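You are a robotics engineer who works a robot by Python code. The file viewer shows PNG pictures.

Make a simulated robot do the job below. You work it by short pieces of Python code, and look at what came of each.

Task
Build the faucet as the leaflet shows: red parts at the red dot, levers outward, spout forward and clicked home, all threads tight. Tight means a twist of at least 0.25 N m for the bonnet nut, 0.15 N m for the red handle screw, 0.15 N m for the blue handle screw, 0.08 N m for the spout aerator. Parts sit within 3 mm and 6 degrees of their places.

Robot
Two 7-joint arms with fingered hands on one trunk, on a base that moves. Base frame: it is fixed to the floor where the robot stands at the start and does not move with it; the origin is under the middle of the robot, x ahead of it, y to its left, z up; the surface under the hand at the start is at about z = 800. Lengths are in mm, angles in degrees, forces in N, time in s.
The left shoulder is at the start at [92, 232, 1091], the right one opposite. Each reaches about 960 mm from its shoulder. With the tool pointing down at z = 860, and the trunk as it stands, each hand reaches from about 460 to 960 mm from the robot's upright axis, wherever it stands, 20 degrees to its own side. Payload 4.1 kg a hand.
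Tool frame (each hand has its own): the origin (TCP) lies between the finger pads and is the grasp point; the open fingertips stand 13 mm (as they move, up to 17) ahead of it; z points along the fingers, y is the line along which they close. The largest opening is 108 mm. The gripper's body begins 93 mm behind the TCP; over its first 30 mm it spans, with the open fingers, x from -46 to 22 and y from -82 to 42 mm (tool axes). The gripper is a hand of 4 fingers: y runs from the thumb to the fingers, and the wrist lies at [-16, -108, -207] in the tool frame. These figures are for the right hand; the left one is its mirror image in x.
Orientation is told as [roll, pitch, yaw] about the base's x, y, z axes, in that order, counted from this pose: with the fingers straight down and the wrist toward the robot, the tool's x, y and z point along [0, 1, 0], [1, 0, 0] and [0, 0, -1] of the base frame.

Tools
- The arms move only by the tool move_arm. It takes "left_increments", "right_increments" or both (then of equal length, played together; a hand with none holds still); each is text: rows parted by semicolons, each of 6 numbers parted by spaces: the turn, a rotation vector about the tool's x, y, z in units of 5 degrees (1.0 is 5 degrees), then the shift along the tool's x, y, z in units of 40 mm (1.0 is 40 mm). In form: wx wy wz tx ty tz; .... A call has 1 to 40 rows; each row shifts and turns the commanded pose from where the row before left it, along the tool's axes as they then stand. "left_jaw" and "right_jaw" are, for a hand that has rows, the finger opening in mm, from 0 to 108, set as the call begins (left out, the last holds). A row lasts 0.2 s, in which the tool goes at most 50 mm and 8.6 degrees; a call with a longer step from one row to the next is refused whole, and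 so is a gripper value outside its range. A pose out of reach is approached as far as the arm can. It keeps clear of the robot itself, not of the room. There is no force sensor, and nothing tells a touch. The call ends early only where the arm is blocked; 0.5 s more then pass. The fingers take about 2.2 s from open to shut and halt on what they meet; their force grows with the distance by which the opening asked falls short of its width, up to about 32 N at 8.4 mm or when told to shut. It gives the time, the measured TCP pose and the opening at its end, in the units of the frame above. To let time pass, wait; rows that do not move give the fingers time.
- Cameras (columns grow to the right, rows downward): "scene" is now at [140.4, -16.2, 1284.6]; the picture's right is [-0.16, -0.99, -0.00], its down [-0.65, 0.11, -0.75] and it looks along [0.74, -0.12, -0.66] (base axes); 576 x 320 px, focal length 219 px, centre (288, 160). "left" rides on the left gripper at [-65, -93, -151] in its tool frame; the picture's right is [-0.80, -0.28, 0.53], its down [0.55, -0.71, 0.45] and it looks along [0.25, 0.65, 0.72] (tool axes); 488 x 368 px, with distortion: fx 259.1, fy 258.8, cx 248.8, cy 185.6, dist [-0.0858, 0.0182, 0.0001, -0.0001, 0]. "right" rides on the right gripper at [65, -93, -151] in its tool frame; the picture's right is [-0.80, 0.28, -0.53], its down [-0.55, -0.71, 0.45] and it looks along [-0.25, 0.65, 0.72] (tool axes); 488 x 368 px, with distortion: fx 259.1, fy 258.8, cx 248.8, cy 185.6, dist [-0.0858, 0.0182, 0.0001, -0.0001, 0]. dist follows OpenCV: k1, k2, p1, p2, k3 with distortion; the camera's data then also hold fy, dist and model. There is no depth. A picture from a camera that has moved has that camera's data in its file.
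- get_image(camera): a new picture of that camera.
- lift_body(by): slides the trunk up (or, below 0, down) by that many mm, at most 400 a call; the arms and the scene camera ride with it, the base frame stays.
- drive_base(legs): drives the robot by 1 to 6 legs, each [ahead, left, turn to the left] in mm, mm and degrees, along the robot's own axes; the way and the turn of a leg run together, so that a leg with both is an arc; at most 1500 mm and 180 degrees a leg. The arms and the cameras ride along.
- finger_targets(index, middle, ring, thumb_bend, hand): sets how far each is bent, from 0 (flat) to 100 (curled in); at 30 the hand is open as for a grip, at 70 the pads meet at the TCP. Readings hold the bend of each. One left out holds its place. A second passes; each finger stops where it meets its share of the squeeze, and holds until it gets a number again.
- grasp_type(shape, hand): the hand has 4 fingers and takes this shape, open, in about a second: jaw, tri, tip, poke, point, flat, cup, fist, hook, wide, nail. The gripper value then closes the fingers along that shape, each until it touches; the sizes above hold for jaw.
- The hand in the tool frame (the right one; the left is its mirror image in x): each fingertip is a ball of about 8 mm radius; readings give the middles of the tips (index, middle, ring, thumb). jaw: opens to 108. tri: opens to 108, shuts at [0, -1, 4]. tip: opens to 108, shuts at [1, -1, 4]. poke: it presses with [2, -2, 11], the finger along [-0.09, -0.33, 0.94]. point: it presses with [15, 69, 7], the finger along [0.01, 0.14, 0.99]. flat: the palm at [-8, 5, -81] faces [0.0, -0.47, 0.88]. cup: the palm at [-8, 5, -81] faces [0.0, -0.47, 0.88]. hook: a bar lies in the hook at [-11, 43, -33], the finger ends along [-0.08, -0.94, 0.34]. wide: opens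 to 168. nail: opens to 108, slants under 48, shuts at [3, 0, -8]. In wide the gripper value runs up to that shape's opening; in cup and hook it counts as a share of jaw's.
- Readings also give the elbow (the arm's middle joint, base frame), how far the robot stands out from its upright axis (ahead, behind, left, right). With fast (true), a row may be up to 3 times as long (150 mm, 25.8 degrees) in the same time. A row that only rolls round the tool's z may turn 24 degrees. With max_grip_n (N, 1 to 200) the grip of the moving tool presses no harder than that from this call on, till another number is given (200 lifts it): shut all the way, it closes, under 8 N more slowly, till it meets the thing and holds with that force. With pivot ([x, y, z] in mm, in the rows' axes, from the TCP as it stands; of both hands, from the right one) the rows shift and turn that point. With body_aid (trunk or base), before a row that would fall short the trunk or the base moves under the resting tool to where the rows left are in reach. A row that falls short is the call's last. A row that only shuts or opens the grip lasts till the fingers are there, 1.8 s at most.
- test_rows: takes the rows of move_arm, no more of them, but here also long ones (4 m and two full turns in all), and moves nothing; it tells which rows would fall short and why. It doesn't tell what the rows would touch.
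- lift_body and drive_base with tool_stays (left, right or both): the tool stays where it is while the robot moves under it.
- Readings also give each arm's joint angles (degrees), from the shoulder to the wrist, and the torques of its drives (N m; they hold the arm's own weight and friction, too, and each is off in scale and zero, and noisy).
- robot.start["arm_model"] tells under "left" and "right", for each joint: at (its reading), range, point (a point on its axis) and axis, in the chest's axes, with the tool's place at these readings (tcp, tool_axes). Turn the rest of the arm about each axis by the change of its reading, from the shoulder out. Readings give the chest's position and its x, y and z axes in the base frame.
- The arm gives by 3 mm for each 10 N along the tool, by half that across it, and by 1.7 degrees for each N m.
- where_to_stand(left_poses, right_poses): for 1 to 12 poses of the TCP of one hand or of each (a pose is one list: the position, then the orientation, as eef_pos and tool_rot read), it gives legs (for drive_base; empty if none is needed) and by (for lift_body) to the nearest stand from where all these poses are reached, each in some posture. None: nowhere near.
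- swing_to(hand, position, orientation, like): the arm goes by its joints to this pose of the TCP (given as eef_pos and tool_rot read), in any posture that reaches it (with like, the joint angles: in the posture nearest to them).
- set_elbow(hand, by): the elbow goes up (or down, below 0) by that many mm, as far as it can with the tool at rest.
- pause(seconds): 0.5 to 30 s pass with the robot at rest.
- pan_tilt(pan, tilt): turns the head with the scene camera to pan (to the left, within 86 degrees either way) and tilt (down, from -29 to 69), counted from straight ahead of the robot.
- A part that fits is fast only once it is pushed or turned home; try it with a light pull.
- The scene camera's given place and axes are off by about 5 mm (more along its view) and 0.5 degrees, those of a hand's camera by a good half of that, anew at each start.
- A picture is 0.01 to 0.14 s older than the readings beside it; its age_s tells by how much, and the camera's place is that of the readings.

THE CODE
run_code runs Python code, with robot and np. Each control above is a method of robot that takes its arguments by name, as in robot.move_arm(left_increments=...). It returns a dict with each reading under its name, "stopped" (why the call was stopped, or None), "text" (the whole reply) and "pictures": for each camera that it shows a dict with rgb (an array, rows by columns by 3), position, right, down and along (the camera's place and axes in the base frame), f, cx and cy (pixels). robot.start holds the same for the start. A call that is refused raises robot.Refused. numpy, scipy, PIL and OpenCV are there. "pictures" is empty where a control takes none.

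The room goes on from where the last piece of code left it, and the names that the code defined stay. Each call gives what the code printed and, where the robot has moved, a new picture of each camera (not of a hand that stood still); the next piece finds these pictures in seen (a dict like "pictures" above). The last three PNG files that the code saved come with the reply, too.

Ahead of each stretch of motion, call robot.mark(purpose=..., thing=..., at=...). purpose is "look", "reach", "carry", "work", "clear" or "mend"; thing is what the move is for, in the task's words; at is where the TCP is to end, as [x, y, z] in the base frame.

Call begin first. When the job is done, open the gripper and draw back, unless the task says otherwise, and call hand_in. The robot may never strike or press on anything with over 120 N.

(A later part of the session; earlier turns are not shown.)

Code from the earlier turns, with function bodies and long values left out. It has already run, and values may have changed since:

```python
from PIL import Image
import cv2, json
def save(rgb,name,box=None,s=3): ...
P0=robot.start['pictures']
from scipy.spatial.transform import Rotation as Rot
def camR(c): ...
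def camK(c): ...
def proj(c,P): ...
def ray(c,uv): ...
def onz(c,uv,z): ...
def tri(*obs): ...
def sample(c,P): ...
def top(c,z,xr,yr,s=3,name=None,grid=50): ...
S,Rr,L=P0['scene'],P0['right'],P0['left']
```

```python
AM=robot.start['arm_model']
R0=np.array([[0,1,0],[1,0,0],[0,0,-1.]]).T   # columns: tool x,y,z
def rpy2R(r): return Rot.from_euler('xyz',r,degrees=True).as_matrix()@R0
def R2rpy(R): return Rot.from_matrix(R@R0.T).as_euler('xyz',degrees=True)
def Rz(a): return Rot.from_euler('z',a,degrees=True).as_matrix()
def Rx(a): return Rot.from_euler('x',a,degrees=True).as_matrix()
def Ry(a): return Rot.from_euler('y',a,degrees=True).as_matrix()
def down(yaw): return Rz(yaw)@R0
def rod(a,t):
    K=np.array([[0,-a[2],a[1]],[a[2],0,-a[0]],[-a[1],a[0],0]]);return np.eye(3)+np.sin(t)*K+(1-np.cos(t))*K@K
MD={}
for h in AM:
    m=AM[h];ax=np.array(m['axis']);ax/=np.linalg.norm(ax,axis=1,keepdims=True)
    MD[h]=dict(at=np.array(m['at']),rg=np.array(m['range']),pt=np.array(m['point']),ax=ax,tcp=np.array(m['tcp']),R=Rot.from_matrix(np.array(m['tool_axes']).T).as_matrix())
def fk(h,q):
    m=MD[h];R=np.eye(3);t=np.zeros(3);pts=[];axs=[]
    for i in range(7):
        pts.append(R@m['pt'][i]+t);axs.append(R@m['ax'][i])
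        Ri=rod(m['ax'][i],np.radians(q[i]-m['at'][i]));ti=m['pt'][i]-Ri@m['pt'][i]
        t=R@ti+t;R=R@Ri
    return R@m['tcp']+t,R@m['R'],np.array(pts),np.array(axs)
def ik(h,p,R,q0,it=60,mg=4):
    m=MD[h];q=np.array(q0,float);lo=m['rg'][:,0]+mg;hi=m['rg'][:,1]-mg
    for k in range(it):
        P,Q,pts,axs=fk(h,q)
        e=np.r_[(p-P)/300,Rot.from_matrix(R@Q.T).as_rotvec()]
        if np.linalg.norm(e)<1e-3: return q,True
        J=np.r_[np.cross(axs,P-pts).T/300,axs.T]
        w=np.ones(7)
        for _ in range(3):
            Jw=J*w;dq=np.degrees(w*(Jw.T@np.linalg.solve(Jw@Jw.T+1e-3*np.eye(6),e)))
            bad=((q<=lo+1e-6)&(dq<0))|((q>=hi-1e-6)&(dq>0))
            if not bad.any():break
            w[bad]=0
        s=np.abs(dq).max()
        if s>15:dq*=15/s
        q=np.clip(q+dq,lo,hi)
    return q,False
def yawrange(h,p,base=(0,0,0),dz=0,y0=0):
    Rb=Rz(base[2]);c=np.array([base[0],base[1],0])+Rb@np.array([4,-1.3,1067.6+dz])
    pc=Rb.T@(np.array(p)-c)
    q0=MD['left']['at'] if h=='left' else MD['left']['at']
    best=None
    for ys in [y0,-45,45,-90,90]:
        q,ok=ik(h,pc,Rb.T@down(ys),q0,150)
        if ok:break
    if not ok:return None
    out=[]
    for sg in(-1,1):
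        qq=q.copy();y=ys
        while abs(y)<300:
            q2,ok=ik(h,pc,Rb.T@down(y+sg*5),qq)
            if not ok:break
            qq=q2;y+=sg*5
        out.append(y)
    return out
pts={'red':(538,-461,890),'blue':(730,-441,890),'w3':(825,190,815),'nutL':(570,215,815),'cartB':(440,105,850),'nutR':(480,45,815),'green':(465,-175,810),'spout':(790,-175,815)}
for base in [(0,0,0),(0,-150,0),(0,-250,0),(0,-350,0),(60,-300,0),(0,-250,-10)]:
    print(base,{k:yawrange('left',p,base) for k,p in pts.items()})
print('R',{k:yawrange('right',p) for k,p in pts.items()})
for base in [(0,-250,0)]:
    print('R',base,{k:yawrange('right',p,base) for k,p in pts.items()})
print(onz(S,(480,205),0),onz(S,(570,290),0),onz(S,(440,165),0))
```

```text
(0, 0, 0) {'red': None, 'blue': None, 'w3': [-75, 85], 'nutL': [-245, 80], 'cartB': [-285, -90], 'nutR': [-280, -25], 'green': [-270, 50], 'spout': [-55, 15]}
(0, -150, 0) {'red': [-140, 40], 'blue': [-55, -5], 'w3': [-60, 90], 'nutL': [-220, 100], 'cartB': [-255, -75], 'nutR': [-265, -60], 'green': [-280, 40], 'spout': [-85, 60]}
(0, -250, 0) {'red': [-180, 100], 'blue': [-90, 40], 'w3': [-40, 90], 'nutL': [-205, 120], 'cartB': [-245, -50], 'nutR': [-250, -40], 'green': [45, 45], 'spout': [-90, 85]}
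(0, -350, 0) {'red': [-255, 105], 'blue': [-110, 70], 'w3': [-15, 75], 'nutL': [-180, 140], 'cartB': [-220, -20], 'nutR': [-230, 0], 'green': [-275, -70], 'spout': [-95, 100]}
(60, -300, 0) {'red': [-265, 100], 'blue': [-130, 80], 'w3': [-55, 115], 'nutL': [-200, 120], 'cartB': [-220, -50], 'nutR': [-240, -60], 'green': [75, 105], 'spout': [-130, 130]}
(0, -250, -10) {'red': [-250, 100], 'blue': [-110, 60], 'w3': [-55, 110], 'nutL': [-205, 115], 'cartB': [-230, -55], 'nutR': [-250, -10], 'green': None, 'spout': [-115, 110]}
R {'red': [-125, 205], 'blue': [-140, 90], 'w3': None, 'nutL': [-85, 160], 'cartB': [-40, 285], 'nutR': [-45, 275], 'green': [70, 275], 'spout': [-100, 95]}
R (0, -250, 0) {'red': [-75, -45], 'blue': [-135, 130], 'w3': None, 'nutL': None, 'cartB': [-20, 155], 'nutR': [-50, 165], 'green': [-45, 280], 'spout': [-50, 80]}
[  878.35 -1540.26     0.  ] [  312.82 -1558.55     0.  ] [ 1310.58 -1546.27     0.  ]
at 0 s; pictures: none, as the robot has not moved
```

```python
CAM={'right':(np.array([65,-93,-151.]),),'left':(np.array([-65,-93,-151.]),)}
st=robot.start
TC={}
for h in('left','right'):
    p=np.array(st[h+'_eef_pos']);R=rpy2R(st[h+'_tool_rot']);c=P0[h]
    TC[h]=(R.T@(c['position']-p),R.T@camR(c));print(h,TC[h])
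def camat(h,p,R):
    c=dict(P0[h]);c['position']=np.array(p)+R@TC[h][0];M=R@TC[h][1];c['right'],c['down'],c['along']=M.T;return c
cmd={h:(np.array(st[h+'_eef_pos'],float),rpy2R(st[h+'_tool_rot'])) for h in('left','right')}
last=st
def meas(h,r=None):
    r=r or last
    return np.array(r[h+'_eef_pos'],float),rpy2R(r[h+'_tool_rot'])
def path(start,wps,v=40,w=7.5,blend=40,vend=None,ramp=True):
    """poses per row through waypoints with rounded corners. v mm/row, w deg/row"""
    Ps=[np.array(start[0],float)]+[np.array(x[0],float) for x in wps];Rs=[start[1]]+[x[1] for x in wps]
    n=len(Ps)-1
    Ls=[max(np.linalg.norm(Ps[i+1]-Ps[i]),np.degrees(Rot.from_matrix(Rs[i].T@Rs[i+1]).magnitude())*v/w,1e-6) for i in range(n)]
    cum=np.r_[0,np.cumsum(Ls)]
    def lin(s):
        i=int(np.clip(np.searchsorted(cum,s,'right')-1,0,n-1));t=(s-cum[i])/Ls[i]
        return Ps[i]+(Ps[i+1]-Ps[i])*t,Rs[i]@Rot.from_rotvec(Rot.from_matrix(Rs[i].T@Rs[i+1]).as_rotvec()*t).as_matrix()
    def mix(a,b,t): return a[0]+(b[0]-a[0])*t,a[1]@Rot.from_rotvec(Rot.from_matrix(a[1].T@b[1]).as_rotvec()*t).as_matrix()
    def at(s):
        for i in range(1,n):
            b=min(blend,Ls[i-1]/2,Ls[i]/2)
            if b>0 and abs(s-cum[i])<b:
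                t=(s-cum[i]+b)/(2*b);A=lin(cum[i]-b);B=(Ps[i],Rs[i]);C=lin(cum[i]+b)
                return mix(mix(A,B,t),mix(B,C,t),t)
        return lin(s)
    T=cum[-1]
    for N in range(1,400):
        k=np.arange(N);sp=np.minimum(np.minimum(k+1,N-k)/3,1) if ramp else np.ones(N)
        if T/sp.sum()<=v*1.0001 and (not ramp or T/sp.sum()*sp.max()<=v):break
    ss=np.cumsum(sp)/sp.sum()*T
    return [at(min(s,T)) for s in ss]
def rows(start,poses):
    p,R=start;out=[]
    for P,Q in poses:
        out.append(np.r_[np.degrees(Rot.from_matrix(R.T@Q).as_rotvec())/5,R.T@(P-p)/40]);p,R=P,Q
    return out
def fmt(rw): return '; '.join(' '.join('%.5f'%x for x in r) for r in rw)
LOG=[]
def report(r,hs):
    for h in hs:
        p,R=meas(h,r);e=p-cmd[h][0];er=np.degrees(Rot.from_matrix(R@cmd[h][1].T).as_rotvec())
        print(h,'t',r['time_s'],'pos',p,'rot',r[h+'_tool_rot'],'err',e,er,'open',r[h+'_opening'],'q',np.round(r[h+'_joint angles']).astype(int),'STOP '+str(r['stopped']) if r['stopped'] else '')
def play(left=None,right=None,lj=None,rj=None,quiet=False,**kw):
    global last
    ps={h:list(x) for h,x in(('left',left),('right',right)) if x is not None}
    N=max(len(x) for x in ps.values())
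    for h in ps: ps[h]+= [ps[h][-1]]*(N-len(ps[h]))
    for i in range(0,N,40):
        a=dict(kw)
        for h in ps: a[h+'_increments']=fmt(rows(cmd[h],ps[h][i:i+40]))
        if i==0:
            if lj is not None:a['left_jaw']=lj
            if rj is not None:a['right_jaw']=rj
        r=robot.move_arm(**a);last=r;LOG.append(r['text'])
        for h in ps: cmd[h]=ps[h][min(i+40,N)-1]
        if r['stopped']:
            print(r['text']);break
    if not quiet or r['stopped']: report(r,ps)
    return r
def test(h,poses):
    r=robot.test_rows(**{h+'_increments':fmt(rows(cmd[h],poses))});print(r['text'][:900]);return r
# candidate look pose
LC=np.array([[908,-110,800],[911,-525,800],[1049,-522,1064],[1047,-108,1064.]])
for p,rpy in [((760,-470,1010),(0,-10,10)),((770,-480,1000),(0,-12,15)),((780,-450,990),(0,-15,10)),((740,-480,990),(0,-20,15))]:
    c=camat('right',p,rpy2R(rpy));print(p,rpy,c['position'],proj(c,LC).round().tolist())
```

```text
left (array([ -65.  ,  -92.61, -150.39]), array([[-0.8 ,  0.55,  0.25],
       [-0.28, -0.71,  0.65],
       [ 0.53,  0.45,  0.72]]))
right (array([  66.76,  -94.7 , -150.18]), array([[-0.8 , -0.55, -0.25],
       [ 0.29, -0.71,  0.65],
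       [-0.53,  0.45,  0.72]]))
(760, -470, 1010) (0, -10, 10) [ 630.88 -424.98 1141.46] [[35.0, 89.0], [231.0, 252.0], [355.0, 115.0], [146.0, -75.0]]
(770, -480, 1000) (0, -12, 15) [ 633.09 -447.57 1127.21] [[45.0, 88.0], [229.0, 261.0], [362.0, 124.0], [163.0, -62.0]]
(780, -450, 990) (0, -15, 10) [ 640.04 -406.89 1110.56] [[23.0, 102.0], [237.0, 275.0], [363.0, 128.0], [147.0, -63.0]]
(740, -480, 990) (0, -20, 15) [ 587.15 -451.84 1098.74] [[48.0, 102.0], [230.0, 265.0], [347.0, 131.0], [165.0, -27.0]]
at 0 s; pictures: none, as the robot has not moved
```

```python
from scipy.optimize import minimize
poly=np.array([(210,368),(212,335),(255,265),(283,195),(248,182),(252,158),(313,118),(350,112),(488,183),(488,368)],np.float32)
u,v_=np.meshgrid(np.linspace(0.02,0.98,9),np.linspace(0.02,0.88,7))
LP=(LC[0]*(1-u[...,None])*(1-v_[...,None])+LC[1]*u[...,None]*(1-v_[...,None])+LC[2]*u[...,None]*v_[...,None]+LC[3]*(1-u[...,None])*v_[...,None]).reshape(-1,3)
def cost(x):
    c=camat('right',x[:3]*100,rpy2R(x[3:]*20));uv=proj(c,LP)
    pen=np.sum(np.maximum(0,5-uv)**2)+np.sum(np.maximum(0,uv-[483,363])**2)
    pen+=sum(max(0,cv2.pointPolygonTest(poly,(float(a),float(b)),True))**2 for a,b in uv)
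    A=cv2.contourArea(proj(c,LC).astype(np.float32))
    p=x[:3]*100
    return pen*0.02-np.sqrt(A)+max(0,980-p[2])+max(0,p[0]-850)+0.002*np.sum((x[3:]*20)**2)
for x0 in [(7.4,-4.8,10,0,-1,0),(7.4,-4.8,10,0,-1,1.5),(7.4,-4.8,10,-1,-1,-1)]:
    o=minimize(cost,x0,method='Nelder-Mead',options=dict(maxiter=2500));x=o.x
    c=camat('right',x[:3]*100,rpy2R(x[3:]*20));print(o.fun,x[:3]*100,x[3:]*20,c['position'],proj(c,LC).round().tolist())
print(np.sqrt(cv2.contourArea(proj(Rr,LC).astype(np.float32))))
```

```text
-227.238689713371 [ 806.4 -411.1 1071.3] [  8.71  -0.82 -14.5 ] [ 723.35 -344.95 1228.49] [[-6.0, 195.0], [248.0, 255.0], [325.0, 103.0], [-3.0, -39.0]]
-222.0904888785975 [ 850.   -499.78 1060.18] [ -0.02 -16.5   18.18] [ 702.36 -477.94 1177.26] [[-13.0, 128.0], [172.0, 319.0], [315.0, 171.0], [111.0, -18.0]]
-250.99020727949969 [ 850.   -243.16 1059.37] [-11.9    1.74 -45.23] [ 854.54 -111.   1195.36] [[1.0, 245.0], [250.0, 203.0], [336.0, 82.0], [-32.0, -100.0]]
149.3166356620814
at 0 s; pictures: none, as the robot has not moved
```

```python
robot.mark(purpose="reach",thing="first washer (take the stand between tray and deck)",at=[674,20,1083])
r=robot.drive_base(legs=[[0,-300,0]],tool_stays='left');last=r
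print(r['text'])
for h in cmd: cmd[h]=meas(h)
```

```text
time_s: 6.5
left_eef_pos: [672.8, 14.9, 1083.3]
left_tool_rot: [0.1, 0.2, -0.2]
left_opening: 107.5
left_shape: jaw
left_bend: [30.0, 30.0, 30.0, 30.0]
left_fingertips: [[-9.5, 61.0, 3.3], [11.1, 61.6, 3.6], [28.5, 62.3, -0.3], [7.0, -60.6, 1.4]]
left_joint angles: [81.1, 75.6, -52.7, 108.7, 77.0, -83.4, 52.2]
left_joint torques: [24.85, 6.53, 10.87, -3.04, -1.64, 0.5, -0.07]
left_elbow: [318.4, 231.7, 1164.6]
right_eef_pos: [501.5, -753.8, 1144.8]
right_tool_rot: [0.1, 0.1, -0.2]
right_opening: 107.8
right_shape: jaw
right_bend: [30.0, 30.0, 30.0, 30.0]
right_fingertips: [[8.9, 60.8, 3.9], [-10.2, 61.7, 3.5], [-28.5, 62.5, 0.1], [-7.2, -60.6, 2.2]]
right_joint angles: [21.9, 125.8, -0.5, 118.2, 112.1, -60.3, 33.4]
right_joint torques: [9.5, 14.48, 8.54, -5.51, -1.33, 0.68, 0.08]
right_elbow: [59.0, -849.6, 1299.3]
trunk travel left (down, up): [-575.0, 365.0]
robot x, y, heading: [-1.3, -301.3, -0.4]
stands out: [756.0, 289.0, 610.0, 633.0]
chest position: [3.6, -303.7, 1068.6]
chest axes: [[1.0, -0.0029, -0.0031], [0.0029, 1.0, 0.0001], [0.0031, -0.0001, 1.0]]
head pan, tilt: [-9.5, 40.9]
at 6 s; pictures: scene, right, left
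```

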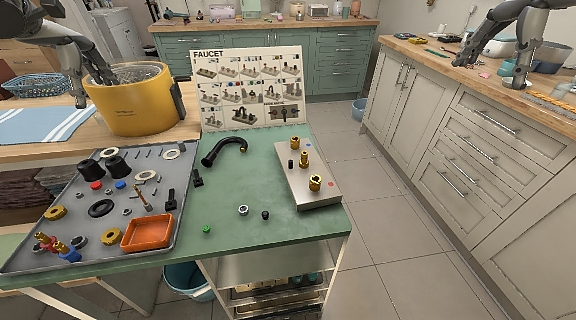

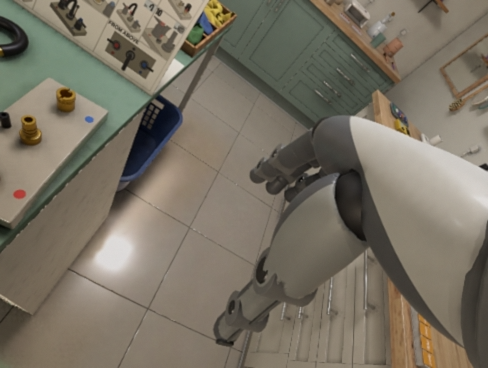

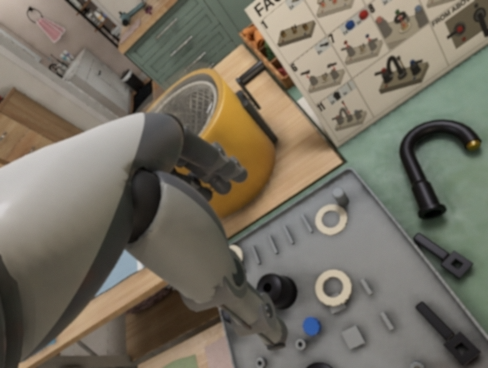

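```python
P1=dict(seen);S1,R1,L1=P1['scene'],P1['right'],P1['left']
print({k:(v if k!='rgb' else 0) for k,v in S1.items()})
def crop(c,box,s,name=None,marks=None,step=10,gamma=1.0):
    x0,y0,x1,y1=[int(round(b)) for b in box]
    a=np.asarray(c['rgb']).astype(np.float32)
    if gamma!=1: a=255*(a/255)**gamma
    M=np.array([[s,0,(0.5-x0)*s-0.5],[0,s,(0.5-y0)*s-0.5]],np.float32)
    im=np.clip(cv2.warpAffine(a,M,(int((x1-x0)*s),int((y1-y0)*s)),flags=cv2.INTER_CUBIC),0,255).astype(np.uint8)
    if step:
        for x in range(-(-x0//step)*step,x1,step):
            X=int((x-x0)*s);cv2.line(im,(X,0),(X,6),(255,255,0),1);cv2.putText(im,str(x),(X-12,18),0,0.38,(255,255,0),1)
        for y in range(-(-y0//step)*step,y1,step):
            Y=int((y-y0)*s);cv2.line(im,(0,Y),(6,Y),(255,255,0),1);cv2.putText(im,str(y),(8,Y+4),0,0.38,(255,255,0),1)
    for m in marks or []:
        P,col=m if isinstance(m,tuple) else (m,(0,255,255))
        uv=(proj(c,np.atleast_2d(P))-[x0,y0])*s-0.5
        for q in uv:
            if abs(q).max()<5000: cv2.circle(im,(int(q[0]*16),int(q[1]*16)),16 if len(uv)>1 else 40,col,-1,cv2.LINE_AA,4)
    if name: Image.fromarray(im).save(name)
    return im
def circ(p,r,n=(0,0,1),N=36):
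    n=np.array(n,float);n/=np.linalg.norm(n);a=np.cross(n,[0,1,0.01]);a/=np.linalg.norm(a);b=np.cross(n,a)
    t=np.linspace(0,2*np.pi,N,endpoint=False)[:,None];return np.array(p)+r*(a*np.cos(t)+b*np.sin(t))
crop(S1,(0,130,210,280),7,'a.png');crop(S1,(190,125,350,240),8,'b.png');crop(L1,(225,170,400,368),6,'c.png');
```

```text
{'position': array([ 139.4, -318.2, 1284.2]), 'right': array([-0.17, -0.99,  0.  ]), 'down': array([-0.65,  0.11, -0.75]), 'along': array([ 0.74, -0.13, -0.66]), 'f': 219.4, 'cx': 288.0, 'cy': 160.0, 'age_s': 0.107, 'rgb': 0}
at 6 s; pictures: a.png, b.png, c.png
```

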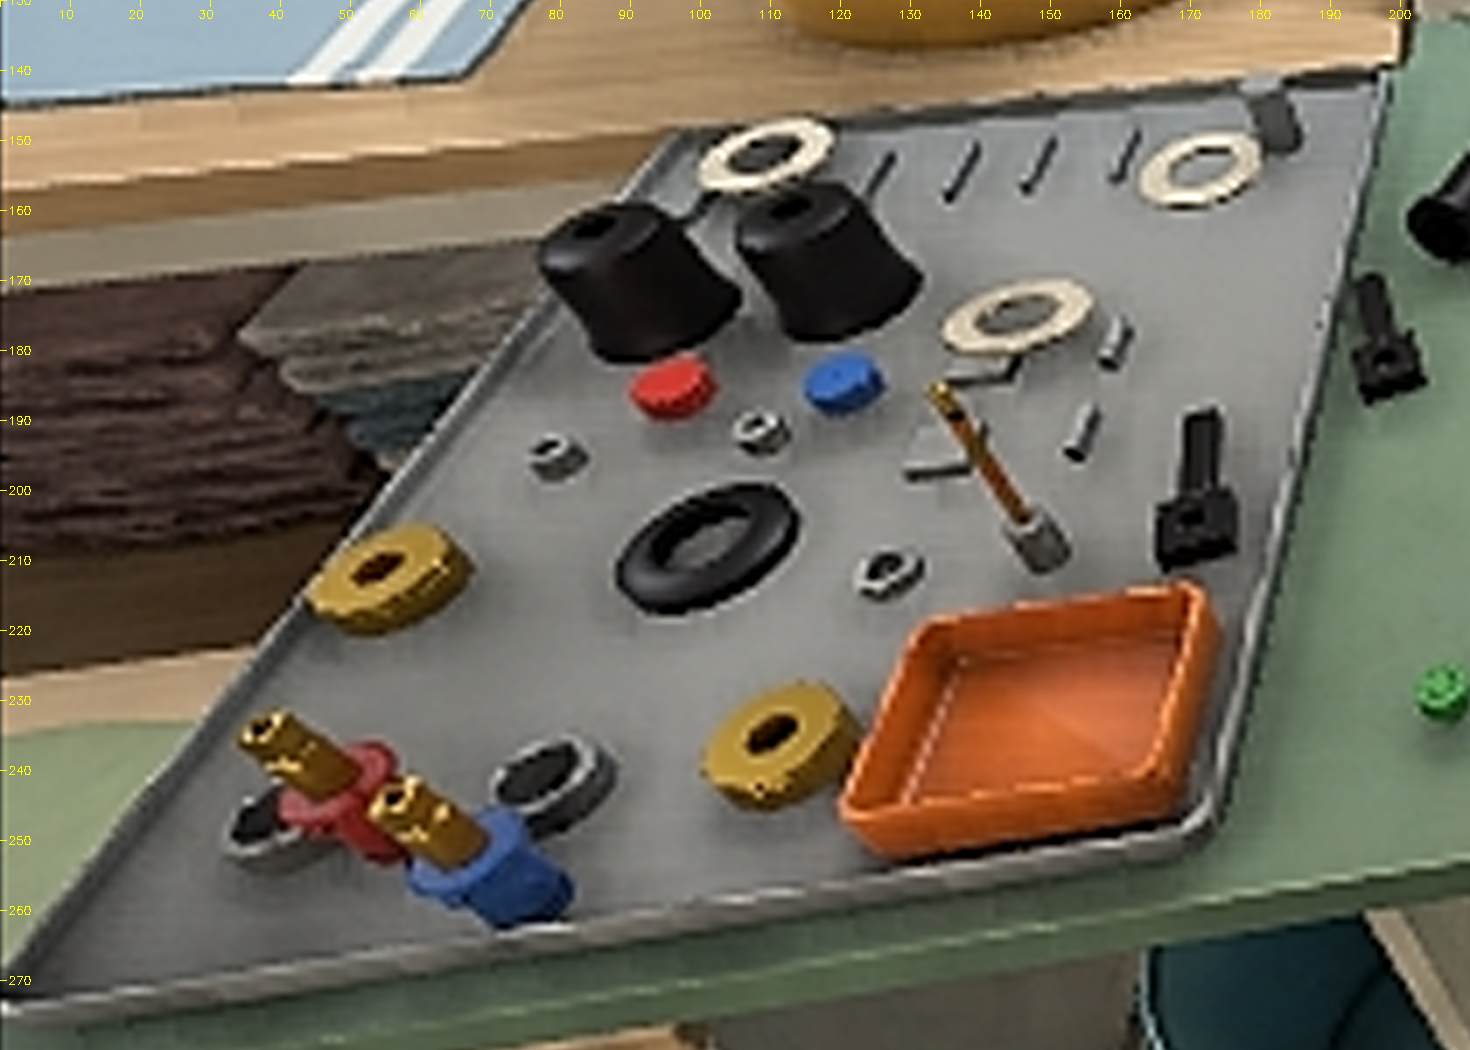

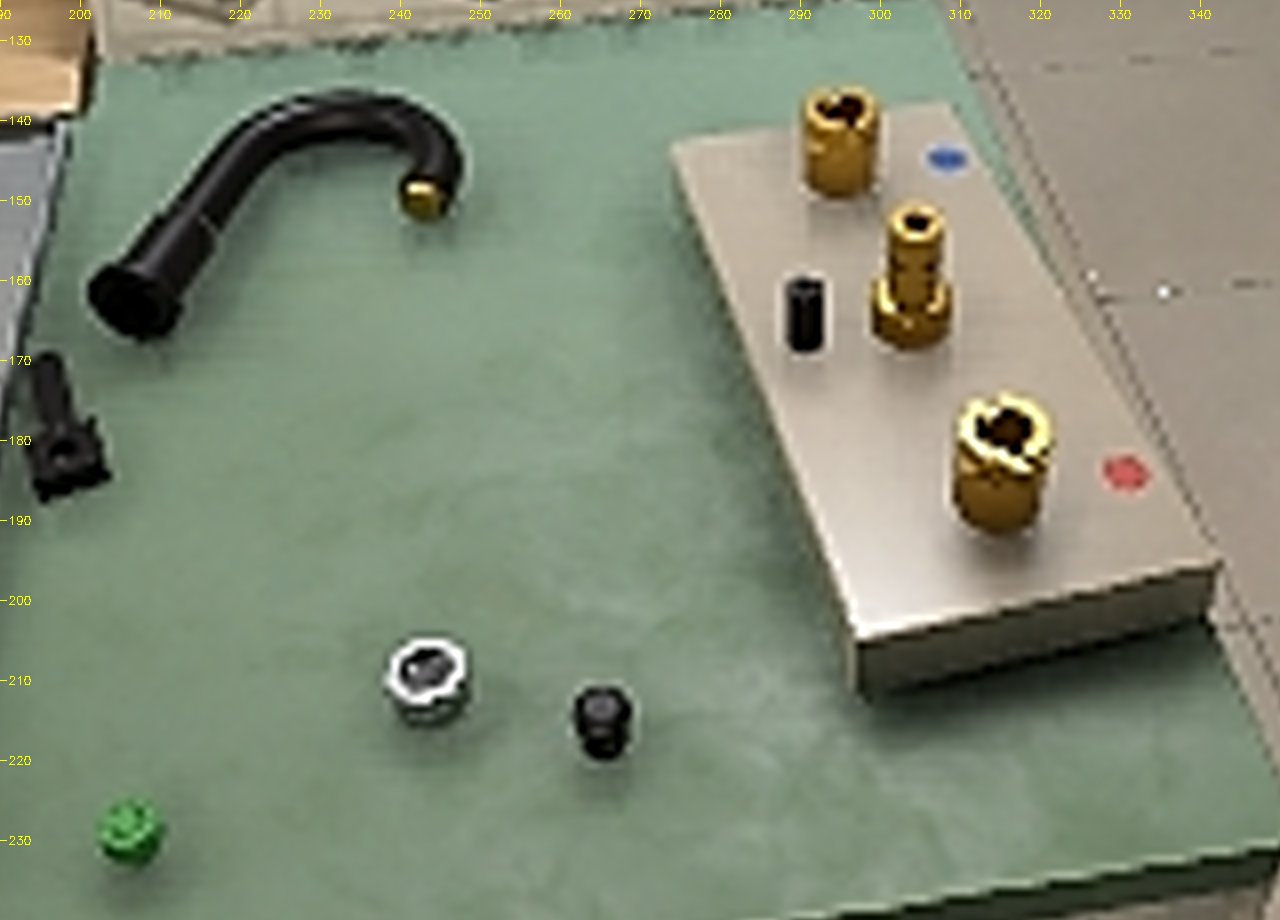

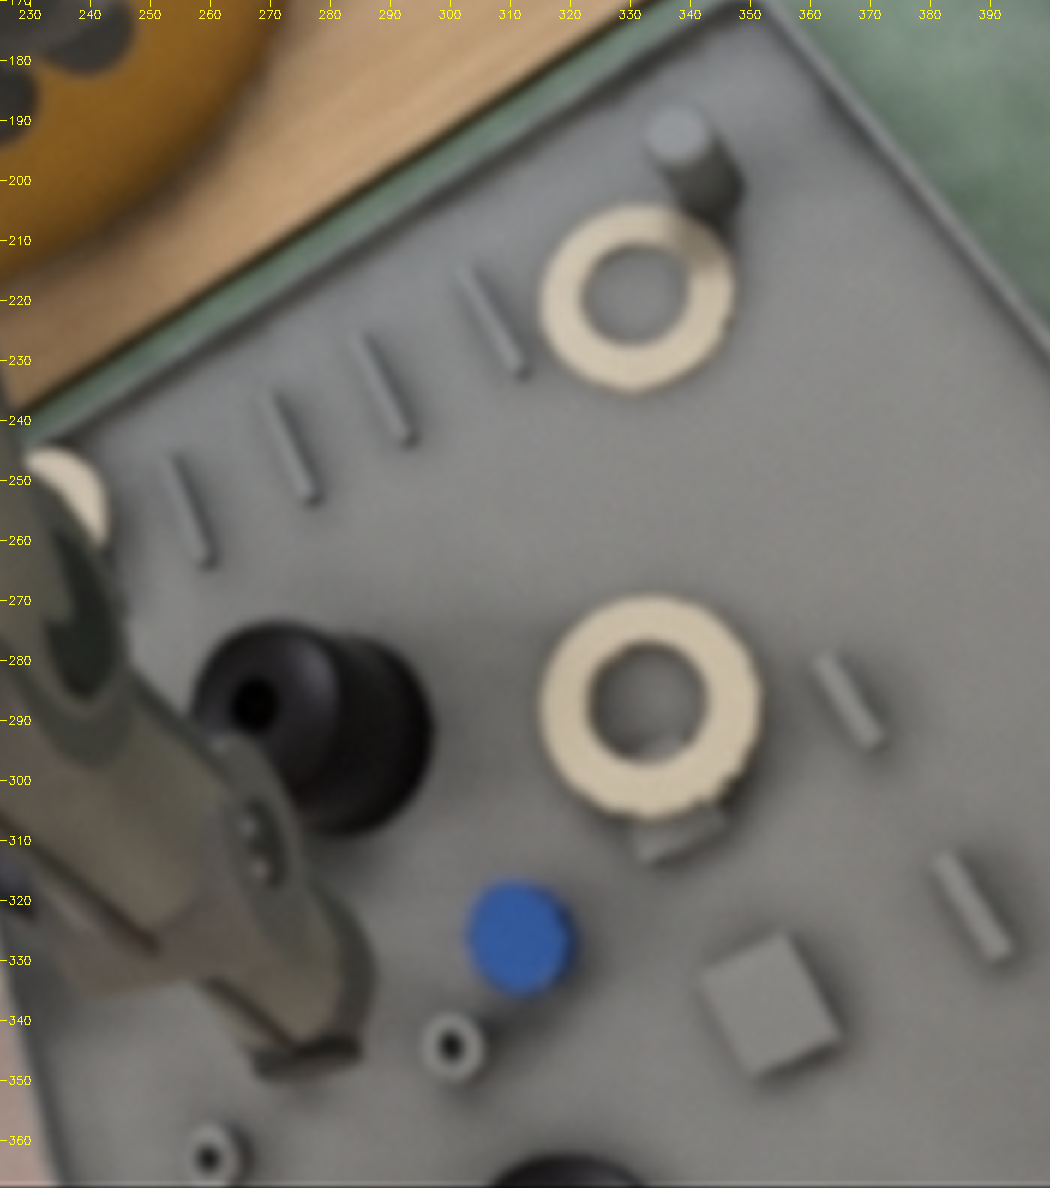

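```python
for h in('left','right'):
    p,R=meas(h);c=P1[h];print(h,R.T@(c['position']-p),np.degrees(Rot.from_matrix(TC[h][1].T@R.T@camR(c)).as_rotvec()))
def s0(x,y): return (150+x/8,120+y/8)
def s1(x,y): return (x/7,130+y/7)
for n,a,b in [('wA',s0(770,355),s1(1018,316)),('wB',s0(884,203),s1(1202,169)),('wC',s0(414,187),s1(768,155)),('bell1',s0(345,247),s1(595,226)),('bell2',s0(542,230),s1(790,207)),
  ('scrR',s0(447,420),s1(672,378)),('scrB',s0(627,416),s1(843,374)),('nutL',s0(233,607),s1(377,569)),('nutR',s0(741,773),s1(773,733)),('cartR',s0(321,749),s1(264,730)),('cartB',s0(497,818),s1(396,798)),
  ('ring',s0(553,585),s1(708,540)),('rodtop',s0(893,408),s1(940,390)),('lev1',s0(1070,555),s1(1192,515)),('hold',s0(758,612),s1(885,567)),('lev2',s0(1186,396),s1(1386,355))]:
    print(n,tri((S,a),(S1,b)))
def t0(x,y): return (140+x/5,115+y/5)
def t1(x,y): return (190+x/8,125+y/8)
for n,a,b in [('reddot',t0(1446,287),t1(1126,472)),('bluedot',t0(1253,109),t1(946,159)),('postR',t0(1404,259),t1(1005,430)),('postB',t0(1210,78),t1(842,106)),('postC',t0(1303,141),t1(917,221)),('guide',t0(1234,178),t1(805,284)),('aer',t0(1068,397),t1(427,668)),('knob',t0(1183,417),t1(603,704)),('green',t0(938,483),t1(130,826)),('cornerNL',t0(1326,380),t1(858,638)),('cornerNR',t0(1524,337),t1(1222,562)),('cornerFL',t0(1083,102),t1(672,146))]:
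    print(n,tri((S,a),(S1,b)))
print('spinner',tri((S,(205,70)),(S1,(128,72))),onz(S,(217,129),800))
```

```text
left [ -63.16  -93.01 -152.39] [0.07 0.02 0.07]
right [  64.23  -94.79 -150.72] [ 0.03 -0.02  0.1 ]
wA (array([679.12,  30.93, 809.67]), [0.1, 0.1])
wB (array([779.69, -21.59, 803.96]), [0.01, 0.01])
wC (array([818.13, 186.49, 810.25]), [0.02, 0.03])
bell1 (array([712.18, 187.09, 858.14]), [0.35, 0.38])
bell2 (array([713.06, 113.07, 856.69]), [0.22, 0.24])
scrR (array([652.87, 151.86, 818.95]), [0.34, 0.35])
scrB (array([644.75,  84.72, 817.99]), [0.32, 0.33])
nutL (array([569.55, 213.07, 818.85]), [0.02, 0.05])
nutR (array([474.94,  43.45, 817.92]), [0.07, 0.06])
cartR (array([465.26, 153.43, 868.82]), [0.19, 0.23])
cartB (array([435.51, 102.95, 867.4 ]), [0.06, 0.09])
ring (array([571.79, 109.16, 808.68]), [0.26, 0.26])
rodtop (array([550.66, -15.74, 893.9 ]), [0.14, 0.16])
lev1 (array([548.62, -71.6 , 815.52]), [0.01, 0.02])
hold (array([546.81,  38.07, 809.49]), [0.24, 0.24])
lev2 (array([ 629.27, -129.82,  808.53]), [0.13, 0.12])
reddot (array([ 533.48, -507.1 ,  827.78]), [0.27, 0.27])
bluedot (array([ 722.48, -487.86,  827.36]), [0.09, 0.08])
postR (array([ 525.49, -457.9 ,  865.46]), [0.31, 0.31])
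postB (array([ 716.28, -440.33,  864.15]), [0.33, 0.33])
postC (array([ 622.89, -449.79,  877.31]), [0.29, 0.29])
guide (array([ 617.65, -407.32,  857.54]), [0.24, 0.24])
aer (array([ 503.46, -261.56,  810.44]), [0.22, 0.22])
knob (array([ 478.47, -317.12,  812.19]), [0.25, 0.25])
green (array([ 458.96, -172.46,  811.79]), [0.2, 0.19])
cornerNL (array([ 483.12, -401.08,  821.71]), [0.31, 0.31])
cornerNR (array([ 491.07, -527.16,  825.42]), [0.24, 0.23])
cornerFL (array([ 755.86, -373.19,  823.91]), [0.11, 0.1])
spinner (array([1154.66,  177.86,  959.72]), [1.06, 1.14]) [922.27 142.83 800.  ]
at 6 s; pictures: none, as the robot has not moved
```

```python
import time
t=time.time()
for i in range(4):
    r=robot.get_image(camera='left');c=r['pictures']['left'];print(c['position'],np.round(c['along'],4).tolist(),r.get('left_eef_pos'),r.get('time_s'))
print(r['text'],time.time()-t)
```

```text
[ 580.1  -48.2 1235.9] [0.6493, 0.2477, -0.719] None None
[ 580.1  -48.2 1235.9] [0.6493, 0.2477, -0.719] None None
[ 580.1  -48.2 1235.9] [0.6493, 0.2477, -0.719] None None
[ 580.1  -48.2 1235.9] [0.6493, 0.2477, -0.719] None None
taken 1.8474135398864746
at 6 s; pictures: none, as the robot has not moved
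```

```python
TC['left']=(np.array([-64.5,-92.9,-151.2]),TC['left'][1]);TC['right']=(np.array([65.3,-94.3,-150.6]),TC['right'][1])
def chest(r=None):
    r=r or last
    return np.array(r['chest position']),np.array(r['chest axes']).T
def ikw(h,p,R,q0=None,it=100):
    c,A=chest();q0=last[h+'_joint angles'] if q0 is None else q0
    return ik(h,A.T@(np.array(p)-c),A.T@R,q0,it)
VP=np.array([[x+dx,y,z] for x,y,zs in[(532,-460,(823,880,935)),(723,-440,(823,880,935)),(628,-450,(823,900,970))] for z in zs for dx in(-30,30)],float)
HP=np.array([[x,y,z] for x in(-51,25) for y,z in[(-70,10),(78,10),(78,-60),(-82,-93),(42,-93)]]+[[-16,-108,-207]],float)
def cost(x):
    p=x[:3]*100;R=rpy2R(x[3:]*20);c=camat('right',p,R);uv=proj(c,VP)
    pen=np.sum(np.maximum(0,12-uv)**2)+np.sum(np.maximum(0,uv-[476,356])**2)
    pen+=sum(max(0,4+cv2.pointPolygonTest(poly,(float(a),float(b)),True))**2 for a,b in uv)
    H=p+HP@R.T
    pen2=np.sum(np.maximum(0,H[:,1]+565)**2)
    cp=c['position']
    return pen*0.02+pen2*0.1+np.linalg.norm(cp-[628,-450,880])+0.01*(cp[0]-650)**2+0.02*(cp[2]-930)**2+0.005*np.sum((x[3:5]*20)**2)
for x0 in [(6.5,-6.5,8,0,0,4),(6.5,-6.5,8,1,0,3),(6.5,-6.5,8,1,1,4),(6.5,-6.5,8,0,-1,3)]:
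    o=minimize(cost,x0,method='Nelder-Mead',options=dict(maxiter=3000));x=o.x
    c=camat('right',x[:3]*100,rpy2R(x[3:]*20));print(round(o.fun),x[:3]*100,x[3:]*20,c['position'],proj(c,VP[[0,5,6,11,16]]).round().tolist(),ikw('right',x[:3]*100,rpy2R(x[3:]*20)))
```

```text
479 [ 666.93 -733.49  793.62] [ -2.89  -1.92 116.24] [ 645.46 -854.64  937.5 ] [[303.0, 42.0], [397.0, 10.0], [383.0, 144.0], [490.0, 135.0], [445.0, 10.0]] (array([  59.23,   49.82,  -31.26,   49.6 ,  100.25, -110.52, -104.71]), True)
345 [ 640.31 -631.4   804.65] [59.55 -0.08 45.71] [ 643.58 -766.59  937.12] [[90.0, 209.0], [58.0, 100.0], [216.0, 118.0], [213.0, 5.0], [64.0, 46.0]] (array([-62.  , 139.46,  48.44,  99.68, 160.  , -39.71, -17.06]), False)
354 [ 619.07 -638.36  811.74] [ 49.58 -12.9   72.  ] [ 649.27 -779.41  934.33] [[166.0, 151.0], [183.0, 53.0], [306.0, 122.0], [349.0, 18.0], [207.0, 12.0]] (array([-62.  , 142.42,  50.16,  96.1 , 160.  , -56.86, -49.81]), False)
352 [ 730.9  -628.92  878.17] [ -0.19 -41.18  81.06] [ 639.47 -786.61  929.25] [[10.0, 101.0], [118.0, 47.0], [166.0, 186.0], [249.0, 144.0], [165.0, 44.0]] (array([ 54.24,  45.34,  -9.65,  46.67, 120.5 , -92.84, -75.91]), True)
at 6 s; pictures: none, as the robot has not moved
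```

```python
VP=np.array([[x+dx,y,z] for x,y,zs in[(532,-460,(823,870,920)),(723,-440,(823,870,920)),(628,-450,(823,870,920))] for z in zs for dx in(-24,24)],float)
for x0 in [(7.3,-6.3,8.8,0,-2,4),(7.0,-6.3,8.5,1,-2,4),(7.3,-6.3,9,-1,-2,3.5),(7.3,-6.3,9,-1,-2.5,3)]:
    o=minimize(cost,x0,method='Nelder-Mead',options=dict(maxiter=3000));x=o.x
    c=camat('right',x[:3]*100,rpy2R(x[3:]*20));print(round(o.fun),x[:3]*100,x[3:]*20,c['position'],proj(c,VP[[0,5,6,11,16]]).round().tolist(),ikw('right',x[:3]*100,rpy2R(x[3:]*20)))
```

```text
323 [ 678.38 -638.74  793.52] [33.85 -9.92 58.51] [ 640.62 -757.15  936.31] [[52.0, 117.0], [69.0, 11.0], [223.0, 99.0], [266.0, 12.0], [127.0, 10.0]] (array([-62.  , 143.  ,  47.47,  96.8 , 160.  , -36.56, -44.4 ]), False)
323 [ 678.39 -638.74  793.51] [33.85 -9.92 58.51] [ 640.63 -757.16  936.3 ] [[52.0, 117.0], [69.0, 11.0], [223.0, 99.0], [266.0, 12.0], [127.0, 10.0]] (array([-62.  , 143.  ,  47.47,  96.8 , 160.  , -36.56, -44.4 ]), False)
323 [ 678.38 -638.74  793.52] [33.85 -9.92 58.51] [ 640.62 -757.16  936.31] [[52.0, 117.0], [69.0, 11.0], [223.0, 99.0], [266.0, 12.0], [127.0, 10.0]] (array([-62.  , 143.  ,  47.47,  96.8 , 160.  , -36.56, -44.4 ]), False)
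323 [ 678.39 -638.74  793.52] [33.85 -9.92 58.51] [ 640.63 -757.16  936.3 ] [[52.0, 117.0], [69.0, 11.0], [223.0, 99.0], [266.0, 12.0], [127.0, 10.0]] (array([-62.  , 143.  ,  47.47,  96.8 , 160.  , -36.56, -44.4 ]), False)
at 6 s; pictures: none, as the robot has not moved
```

```python
seed=[54,45,-10,47,120,-92,-76]
for rpy in [(0,-41,81),(0,-45,70),(-10,-45,70),(10,-35,75),(20,-25,70),(34,-10,58),(0,-55,60),(-20,-50,70)]:
    o=minimize(lambda p:cost(np.r_[p,np.array(rpy)/20]),(7.3,-6.3,8.8),method='Nelder-Mead');p=o.x*100
    c=camat('right',p,rpy2R(rpy));q,ok=ikw('right',p,rpy2R(rpy),seed)
    print(rpy,round(o.fun),p,c['position'],proj(c,VP[[0,5,6,11,16]]).round().tolist(),q.round(),ok)
robot.mark(purpose="reach",thing="first washer",at=[684,32,880])
r=robot.grasp_type(shape='nail',hand='left');last=r;print(r['text'])
```

```text
(0, -41, 81) 351 [ 737.61 -628.63  874.62] [ 646.52 -786.3   926.42] [[12.0, 98.0], [101.0, 48.0], [168.0, 184.0], [237.0, 145.0], [142.0, 77.0]] [ 57.  44. -10.  42. 119. -94. -78.] True
(0, -45, 70) 399 [ 705.67 -629.74  872.43] [ 585.08 -770.13  912.24] [[-15.0, 104.0], [93.0, 50.0], [160.0, 190.0], [229.0, 149.0], [136.0, 82.0]] [ 38.  50.  -6.  71. 124. -74. -67.] True
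(-10, -45, 70) 473 [ 683.94 -632.28  884.91] [ 543.01 -755.01  915.09] [[-21.0, 87.0], [105.0, 45.0], [152.0, 188.0], [223.0, 154.0], [144.0, 81.0]] [ 28.  54.  -3.  88. 122. -60. -64.] True
(10, -35, 75) 348 [ 727.72 -631.64  849.87] [ 647.17 -784.83  926.56] [[32.0, 104.0], [106.0, 41.0], [191.0, 167.0], [254.0, 120.0], [151.0, 64.0]] [ 58.  44. -14.  39. 117. -96. -73.] True
(20, -25, 70) 340 [ 707.17 -636.11  821.44] [ 645.   -778.12  930.09] [[58.0, 104.0], [113.0, 25.0], [219.0, 140.0], [277.0, 81.0], [161.0, 40.0]] [ 58.  44. -20.  40. 114. -97. -64.] True
(34, -10, 58) 323 [ 677.02 -638.65  793.12] [ 638.47 -757.11  935.66] [[51.0, 118.0], [69.0, 11.0], [223.0, 99.0], [265.0, 12.0], [126.0, 10.0]] [ 54.  47. -26.  50. 113. -94. -42.] True
(0, -55, 60) 578 [ 661.36 -620.81  880.98] [ 516.08 -741.84  890.11] [[-31.0, 141.0], [97.0, 85.0], [152.0, 221.0], [216.0, 177.0], [136.0, 116.0]] [ 21.  50.   2.  92. 128. -56. -64.] True
(-20, -50, 70) 611 [ 659.33 -629.54  890.94] [ 501.3  -733.69  895.31] [[-30.0, 77.0], [116.0, 50.0], [138.0, 195.0], [211.0, 166.0], [148.0, 89.0]] [ 17.  53.   2. 101. 120. -47. -66.] True
time_s: 7.4
left_eef_pos: [672.7, 14.5, 1083.4]
left_tool_rot: [0.1, 0.2, -0.2]
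left_opening: 104.1
left_shape: nail
left_bend: [31.0, 90.0, 94.0, 31.0]
left_fingertips: [[-1.8, 60.5, 4.2], [10.7, -3.7, -45.7], [27.7, -7.3, -57.3], [7.0, -60.6, 1.4]]
left_joint angles: [81.1, 75.5, -52.7, 108.7, 77.0, -83.4, 52.2]
left_joint torques: [24.84, 5.36, 10.53, -3.08, -1.62, 0.44, -0.03]
left_elbow: [318.4, 231.7, 1164.6]
right_eef_pos: [501.4, -754.0, 1144.8]
right_tool_rot: [0.1, 0.1, -0.2]
right_opening: 107.8
right_shape: jaw
right_bend: [30.0, 30.0, 30.0, 30.0]
right_fingertips: [[8.9, 60.8, 3.9], [-10.2, 61.7, 3.5], [-28.5, 62.5, 0.1], [-7.2, -60.6, 2.2]]
right_joint angles: [21.9, 125.8, -0.5, 118.2, 112.1, -60.3, 33.4]
right_joint torques: [10.03, 14.15, 8.48, -5.97, -1.34, 0.76, 0.11]
right_elbow: [59.0, -849.6, 1299.3]
trunk travel left (down, up): [-575.0, 365.0]
robot x, y, heading: [-1.4, -301.2, -0.4]
stands out: [743.0, 289.0, 610.0, 634.0]
chest position: [3.5, -303.7, 1068.6]
chest axes: [[1.0, -0.003, -0.0031], [0.003, 1.0, 0.0003], [0.0031, -0.0003, 1.0]]
head pan, tilt: [-9.5, 40.9]
at 7 s; pictures: scene, left
```

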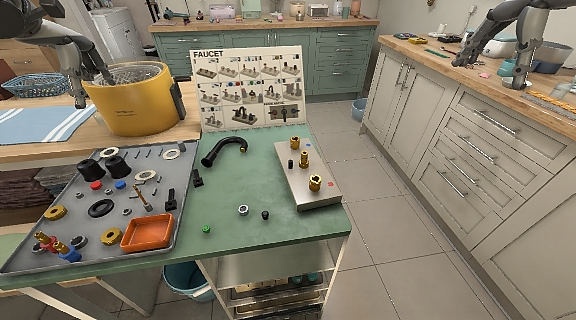

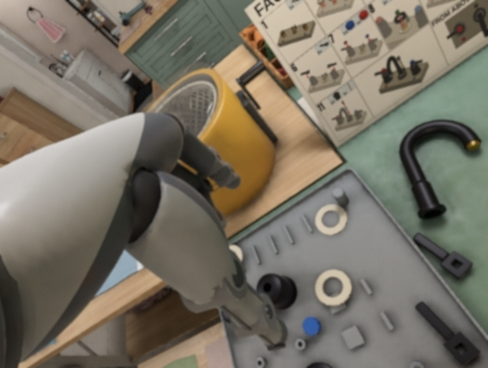

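```python
OBS=(np.array([707,-636,821.]),rpy2R((20,-25,70)))
pr=path(cmd['right'],[OBS],v=35);pl=path(cmd['left'],[((682,30,930),down(-90))],v=35)
test('right',pr);test('left',pl)
robot.mark(purpose="reach",thing="first washer",at=[682,30,930])
r=play(left=pl,right=pr,lj=72)
print(r['left_fingertips'],r['chest position'])
```

```text
right hand would fall short: row 8, 9, 10, 11, 12, 13, 14 (row 8: joint 1, 5 at its end (1 is at the shoulder); short by 5.0 mm and 1.0 degrees; another posture of the arm reaches the last pose; with body_aid the robot looks for a place from which the rows are in reach)
right fingertips at the last pose, as now bent (base frame): [[715.0, -581.0, 846.0], [733.0, -584.0, 841.0], [750.0, -589.0, 838.0], [692.0, -689.0, 791.0]]
every row is in reach
left fingertips at the last pose, as now bent (base frame): [[682.0, -28.0, 927.0], [693.0, 36.0, 978.0], [710.0, 40.0, 989.0], [690.0, 93.0, 929.0]]
left t 9.6 pos [680.   24.2 994.8] rot [0.3, -0.1, -52.8] err [-2.  -5.8 64.8] [ 0.   -0.32 37.2 ] open 71.3 q [ 68  74 -45  96 104 -71 -15] 
right t 9.6 pos [ 617.8 -687.4  958.2] rot [15.2, -11.3, 40.1] err [-89.2 -51.4 137.2] [-14.02   4.15 -31.24] open 107.8 q [-65 133  57  86 165 -44 -47] 
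[[-0.2, 43.8, 3.4], [9.1, -4.2, -51.4], [27.2, -7.1, -59.5], [4.5, -43.6, 2.6]] [3.6, -303.6, 1068.6]
at 10 s; pictures: scene, right, left
```

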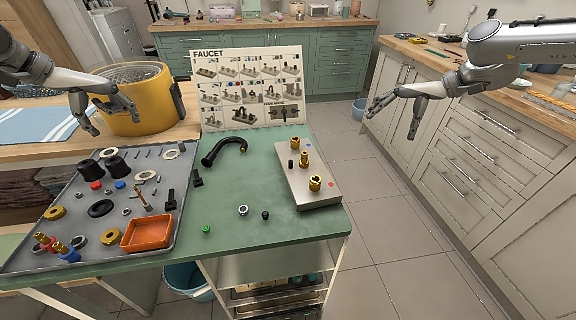

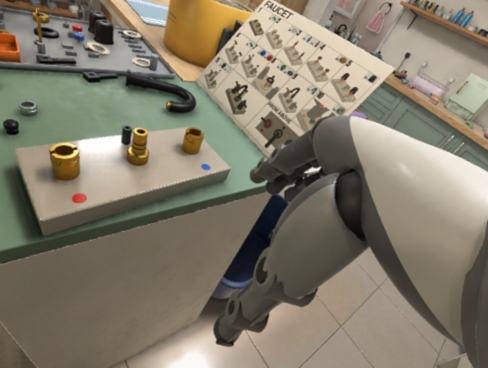

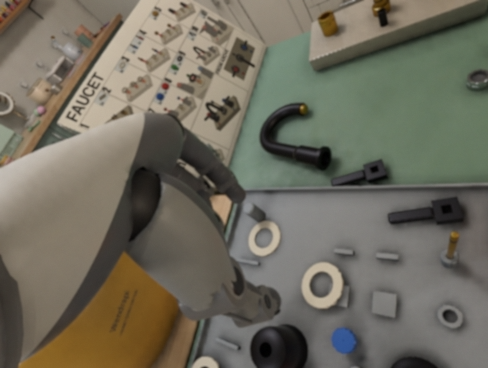

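```python
print(r['text'])
P2=dict(seen)
c,A=chest()
for q in ([-65,133,57,86,165,-44,-47],[58,44,-20,40,114,-97,-64]):
    P,Q,pts_,ax=fk('right',q);print(c+A@P,(c+pts_@A.T).round().tolist())
# self-motion at the present pose
p,R=meas('right');q=np.array(r['right_joint angles'])
for i in range(40):
    P,Q,pts_,axs=fk('right',q);J=np.r_[np.cross(axs,P-pts_).T/300,axs.T];n=np.linalg.svd(J)[2][-1]
    if i==0: n*=np.sign(n[0])
    else: n*=np.sign(n@n0)
    n0=n;q,ok=ikw('right',p,R,q+n*8)
    if i%3==0:print(q.round(),(c+A@fk('right',q)[2][3]).round(),ok)
```

```text
time_s: 9.6
left_eef_pos: [680.0, 24.2, 994.8]
left_tool_rot: [0.3, -0.1, -52.8]
left_opening: 71.3
left_shape: nail
left_bend: [43.0, 93.0, 95.0, 43.0]
left_fingertips: [[-0.2, 43.8, 3.4], [9.1, -4.2, -51.4], [27.2, -7.1, -59.5], [4.5, -43.6, 2.6]]
left_joint angles: [68.2, 73.6, -44.6, 96.1, 103.7, -71.4, -14.6]
left_joint torques: [26.92, 7.5, 10.82, -0.76, -0.8, 0.57, -0.04]
left_elbow: [311.8, 239.7, 1106.6]
right_eef_pos: [617.8, -687.4, 958.2]
right_tool_rot: [15.2, -11.3, 40.1]
right_opening: 107.8
right_shape: jaw
right_bend: [30.0, 30.0, 30.0, 30.0]
right_fingertips: [[8.9, 60.8, 3.9], [-10.2, 61.7, 3.5], [-28.5, 62.5, 0.1], [-7.2, -60.6, 2.2]]
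right_joint angles: [-64.8, 132.7, 57.3, 86.2, 164.7, -44.5, -47.0]
right_joint torques: [18.44, 2.48, 8.94, -4.02, 0.05, 0.41, 0.08]
right_elbow: [224.2, -841.0, 1237.6]
right hand out of reach, approached as far as the arm can: row 8 (row 8: joint 1, 5 at its end (1 is at the shoulder); short by 5.0 mm and 1.0 degrees)
left joints allow a turn about the tool's z of: [80.0, -210.0]
right joints allow a turn about the tool's z of: [40.0, 0.0]
trunk travel left (down, up): [-575.0, 365.0]
robot x, y, heading: [-1.4, -301.2, -0.4]
stands out: [738.0, 289.0, 623.0, 614.0]
chest position: [3.6, -303.6, 1068.6]
chest axes: [[1.0, -0.003, -0.0031], [0.003, 1.0, 0.0001], [0.0031, -0.0001, 1.0]]
head pan, tilt: [-9.5, 40.9]
[ 616.52 -685.52  960.01] [[69.0, -468.0, 1069.0], [49.0, -538.0, 1081.0], [95.0, -630.0, 1132.0], [228.0, -837.0, 1242.0], [338.0, -838.0, 1231.0], [549.0, -831.0, 1131.0], [573.0, -796.0, 1095.0]]
[ 707.21 -634.87  817.53] [[69.0, -468.0, 1069.0], [88.0, -538.0, 1079.0], [174.0, -604.0, 1043.0], [397.0, -742.0, 976.0], [501.0, -778.0, 970.0], [726.0, -832.0, 942.0], [729.0, -782.0, 919.0]]
[-62. 132.  56.  90. 160. -42. -42.] [ 219. -840. 1247.] False
[-62. 132.  56.  90. 160. -42. -42.] [ 219. -840. 1247.] False
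[-62. 132.  56.  90. 160. -42. -42.] [ 219. -840. 1247.] False
[-62. 132.  56.  90. 160. -42. -42.] [ 219. -840. 1247.] False
[-62. 132.  56.  90. 160. -42. -42.] [ 219. -840. 1247.] False
[-62. 132.  56.  90. 160. -42. -42.] [ 219. -840. 1247.] False
[-62. 132.  56.  90. 160. -42. -42.] [ 219. -840. 1247.] False
[-62. 132.  56.  90. 160. -42. -42.] [ 219. -840. 1247.] False
[-62. 132.  56.  90. 160. -42. -42.] [ 219. -840. 1247.] False
[-62. 132.  56.  90. 160. -42. -42.] [ 219. -840. 1247.] False
[-62. 132.  56.  90. 160. -42. -42.] [ 219. -840. 1247.] False
[-62. 132.  56.  90. 160. -42. -42.] [ 219. -840. 1247.] False
[-62. 132.  56.  90. 160. -42. -42.] [ 219. -840. 1247.] False
[-62. 132.  56.  90. 160. -42. -42.] [ 219. -840. 1247.] False
at 10 s; pictures: none, as the robot has not moved
```

```python
qa=np.array(last['right_joint angles']);qb=np.array([58,44,-20,40,114,-97,-64.])
qb,ok=ikw('right',*OBS,qb)
for t in np.linspace(0,1,11):
    P,Q,pts_,ax=fk('right',qa+(qb-qa)*t);p=c+A@P;H=p+HP@(A@Q).T
    print(round(t,1),p.round(),R2rpy(A@Q).round(),'ymax',H[:,1].max().round(),'zmin',H[:,2].min().round(),'elbow',(c+A@pts_[3]).round())
# other direction of the self-motion
p,R=meas('right');q=qa.copy()
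for i in range(45):
    P,Q,pts_,axs=fk('right',q);J=np.r_[np.cross(axs,P-pts_).T/300,axs.T];n=np.linalg.svd(J)[2][-1]
    n*=np.sign(n[0]) if i==0 else np.sign(n@n0)
    n0=n;cc,AA=chest();q,ok=ik('right',AA.T@(p-cc),AA.T@R,q+n*8,mg=-30)
    if i%3==0:print(q.round(),(c+A@fk('right',q)[2][3]).round(),ok)
```

```text
0.0 [ 615. -685.  963.] [ 15. -11.  40.] ymax -615.0 zmin 927.0 elbow [ 227. -838. 1242.]
0.1 [ 603. -796. 1027.] [  7. -15.  36.] ymax -729.0 zmin 994.0 elbow [ 169. -864. 1246.]
0.2 [ 569. -892. 1062.] [  3. -19.  32.] ymax -830.0 zmin 1027.0 elbow [ 119. -888. 1225.]
0.3 [ 531. -967. 1057.] [  2. -23.  28.] ymax -909.0 zmin 1020.0 elbow [  86. -907. 1183.]
0.4 [  505. -1013.  1018.] [  5. -26.  25.] ymax -958.0 zmin 975.0 elbow [  75. -921. 1128.]
0.5 [  503. -1023.   957.] [ 10. -28.  24.] ymax -970.0 zmin 908.0 elbow [  90. -925. 1068.]
0.6 [ 528. -996.  891.] [ 15. -29.  26.] ymax -941.0 zmin 837.0 elbow [ 129. -917. 1014.]
0.7 [ 573. -934.  837.] [ 20. -30.  32.] ymax -875.0 zmin 779.0 elbow [ 188. -896.  972.]
0.8 [ 625. -846.  806.] [ 22. -30.  41.] ymax -781.0 zmin 746.0 elbow [ 258. -859.  951.]
0.9 [ 673. -742.  801.] [ 22. -29.  55.] ymax -671.0 zmin 743.0 elbow [ 331. -808.  953.]
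1.0 [ 707. -636.  821.] [ 20. -25.  70.] ymax -560.0 zmin 767.0 elbow [ 397. -743.  978.]
[-63. 135.  53.  84. 170. -45. -51.] [ 235. -830. 1248.] True
[-56. 140.  39.  81. 183. -46. -60.] [ 248. -806. 1272.] True
[-52. 144.  30.  79. 194. -48. -67.] [ 260. -785. 1287.] True
[-52. 144.  30.  79. 194. -48. -67.] [ 260. -785. 1287.] True
[-52. 144.  30.  79. 194. -48. -67.] [ 260. -785. 1287.] True
[-52. 144.  30.  79. 194. -48. -67.] [ 260. -785. 1287.] True
[-52. 144.  30.  79. 194. -48. -67.] [ 260. -785. 1287.] True
[-52. 144.  30.  79. 194. -48. -67.] [ 260. -785. 1287.] True
[-52. 144.  30.  79. 194. -48. -67.] [ 260. -785. 1287.] True
[-52. 144.  30.  79. 194. -48. -67.] [ 260. -785. 1287.] True
[-52. 144.  30.  79. 194. -48. -67.] [ 260. -785. 1287.] True
[-52. 144.  30.  79. 194. -48. -67.] [ 260. -785. 1287.] True
[-52. 144.  30.  79. 194. -48. -67.] [ 260. -785. 1287.] True
[-52. 144.  30.  79. 194. -48. -67.] [ 260. -785. 1287.] True
[-52. 144.  30.  79. 194. -48. -67.] [ 260. -785. 1287.] True
at 10 s; pictures: none, as the robot has not moved
```

```python
for h in cmd: cmd[h]=meas(h)
robot.mark(purpose="look",thing="deck posts (side view for the fitting)",at=[707,-650,825])
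try:
    r=robot.swing_to(hand='right',position=[707,-650,825],orientation=[20,-25,70],like=[float(x) for x in qb]);last=r;print(r['text'])
except robot.Refused as e: print('refused',e)
```

```text
time_s: 14.9
left_eef_pos: [680.9, 25.9, 994.0]
left_tool_rot: [0.3, 0.0, -52.7]
left_opening: 71.3
left_shape: nail
left_bend: [43.0, 93.0, 95.0, 43.0]
left_fingertips: [[-0.2, 43.8, 3.4], [9.1, -4.2, -51.4], [27.2, -7.1, -59.5], [4.5, -43.6, 2.6]]
left_joint angles: [68.9, 74.0, -45.6, 96.2, 104.1, -70.8, -14.5]
left_joint torques: [26.34, 8.3, 10.94, -0.96, -0.81, 0.6, -0.1]
left_elbow: [314.3, 243.9, 1114.4]
right_eef_pos: [706.3, -650.4, 825.3]
right_tool_rot: [20.2, -25.0, 70.1]
right_opening: 107.8
right_shape: jaw
right_bend: [30.0, 30.0, 30.0, 30.0]
right_fingertips: [[8.9, 60.8, 3.9], [-10.2, 61.7, 3.5], [-28.5, 62.5, 0.1], [-7.2, -60.6, 2.2]]
right_joint angles: [57.8, 44.2, -15.1, 40.5, 110.3, -100.2, -63.3]
right_joint torques: [28.65, 12.4, 5.6, 6.74, 0.6, 0.03, 0.12]
right_elbow: [394.4, -745.2, 978.5]
trunk travel left (down, up): [-575.0, 365.0]
robot x, y, heading: [-1.4, -301.2, -0.4]
stands out: [782.0, 289.0, 623.0, 589.0]
chest position: [3.8, -303.7, 1067.7]
chest axes: [[1.0, -0.0029, -0.0047], [0.0029, 1.0, 0.0], [0.0047, 0.0, 1.0]]
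head pan, tilt: [-9.5, 40.9]
at 15 s; pictures: scene, right
```

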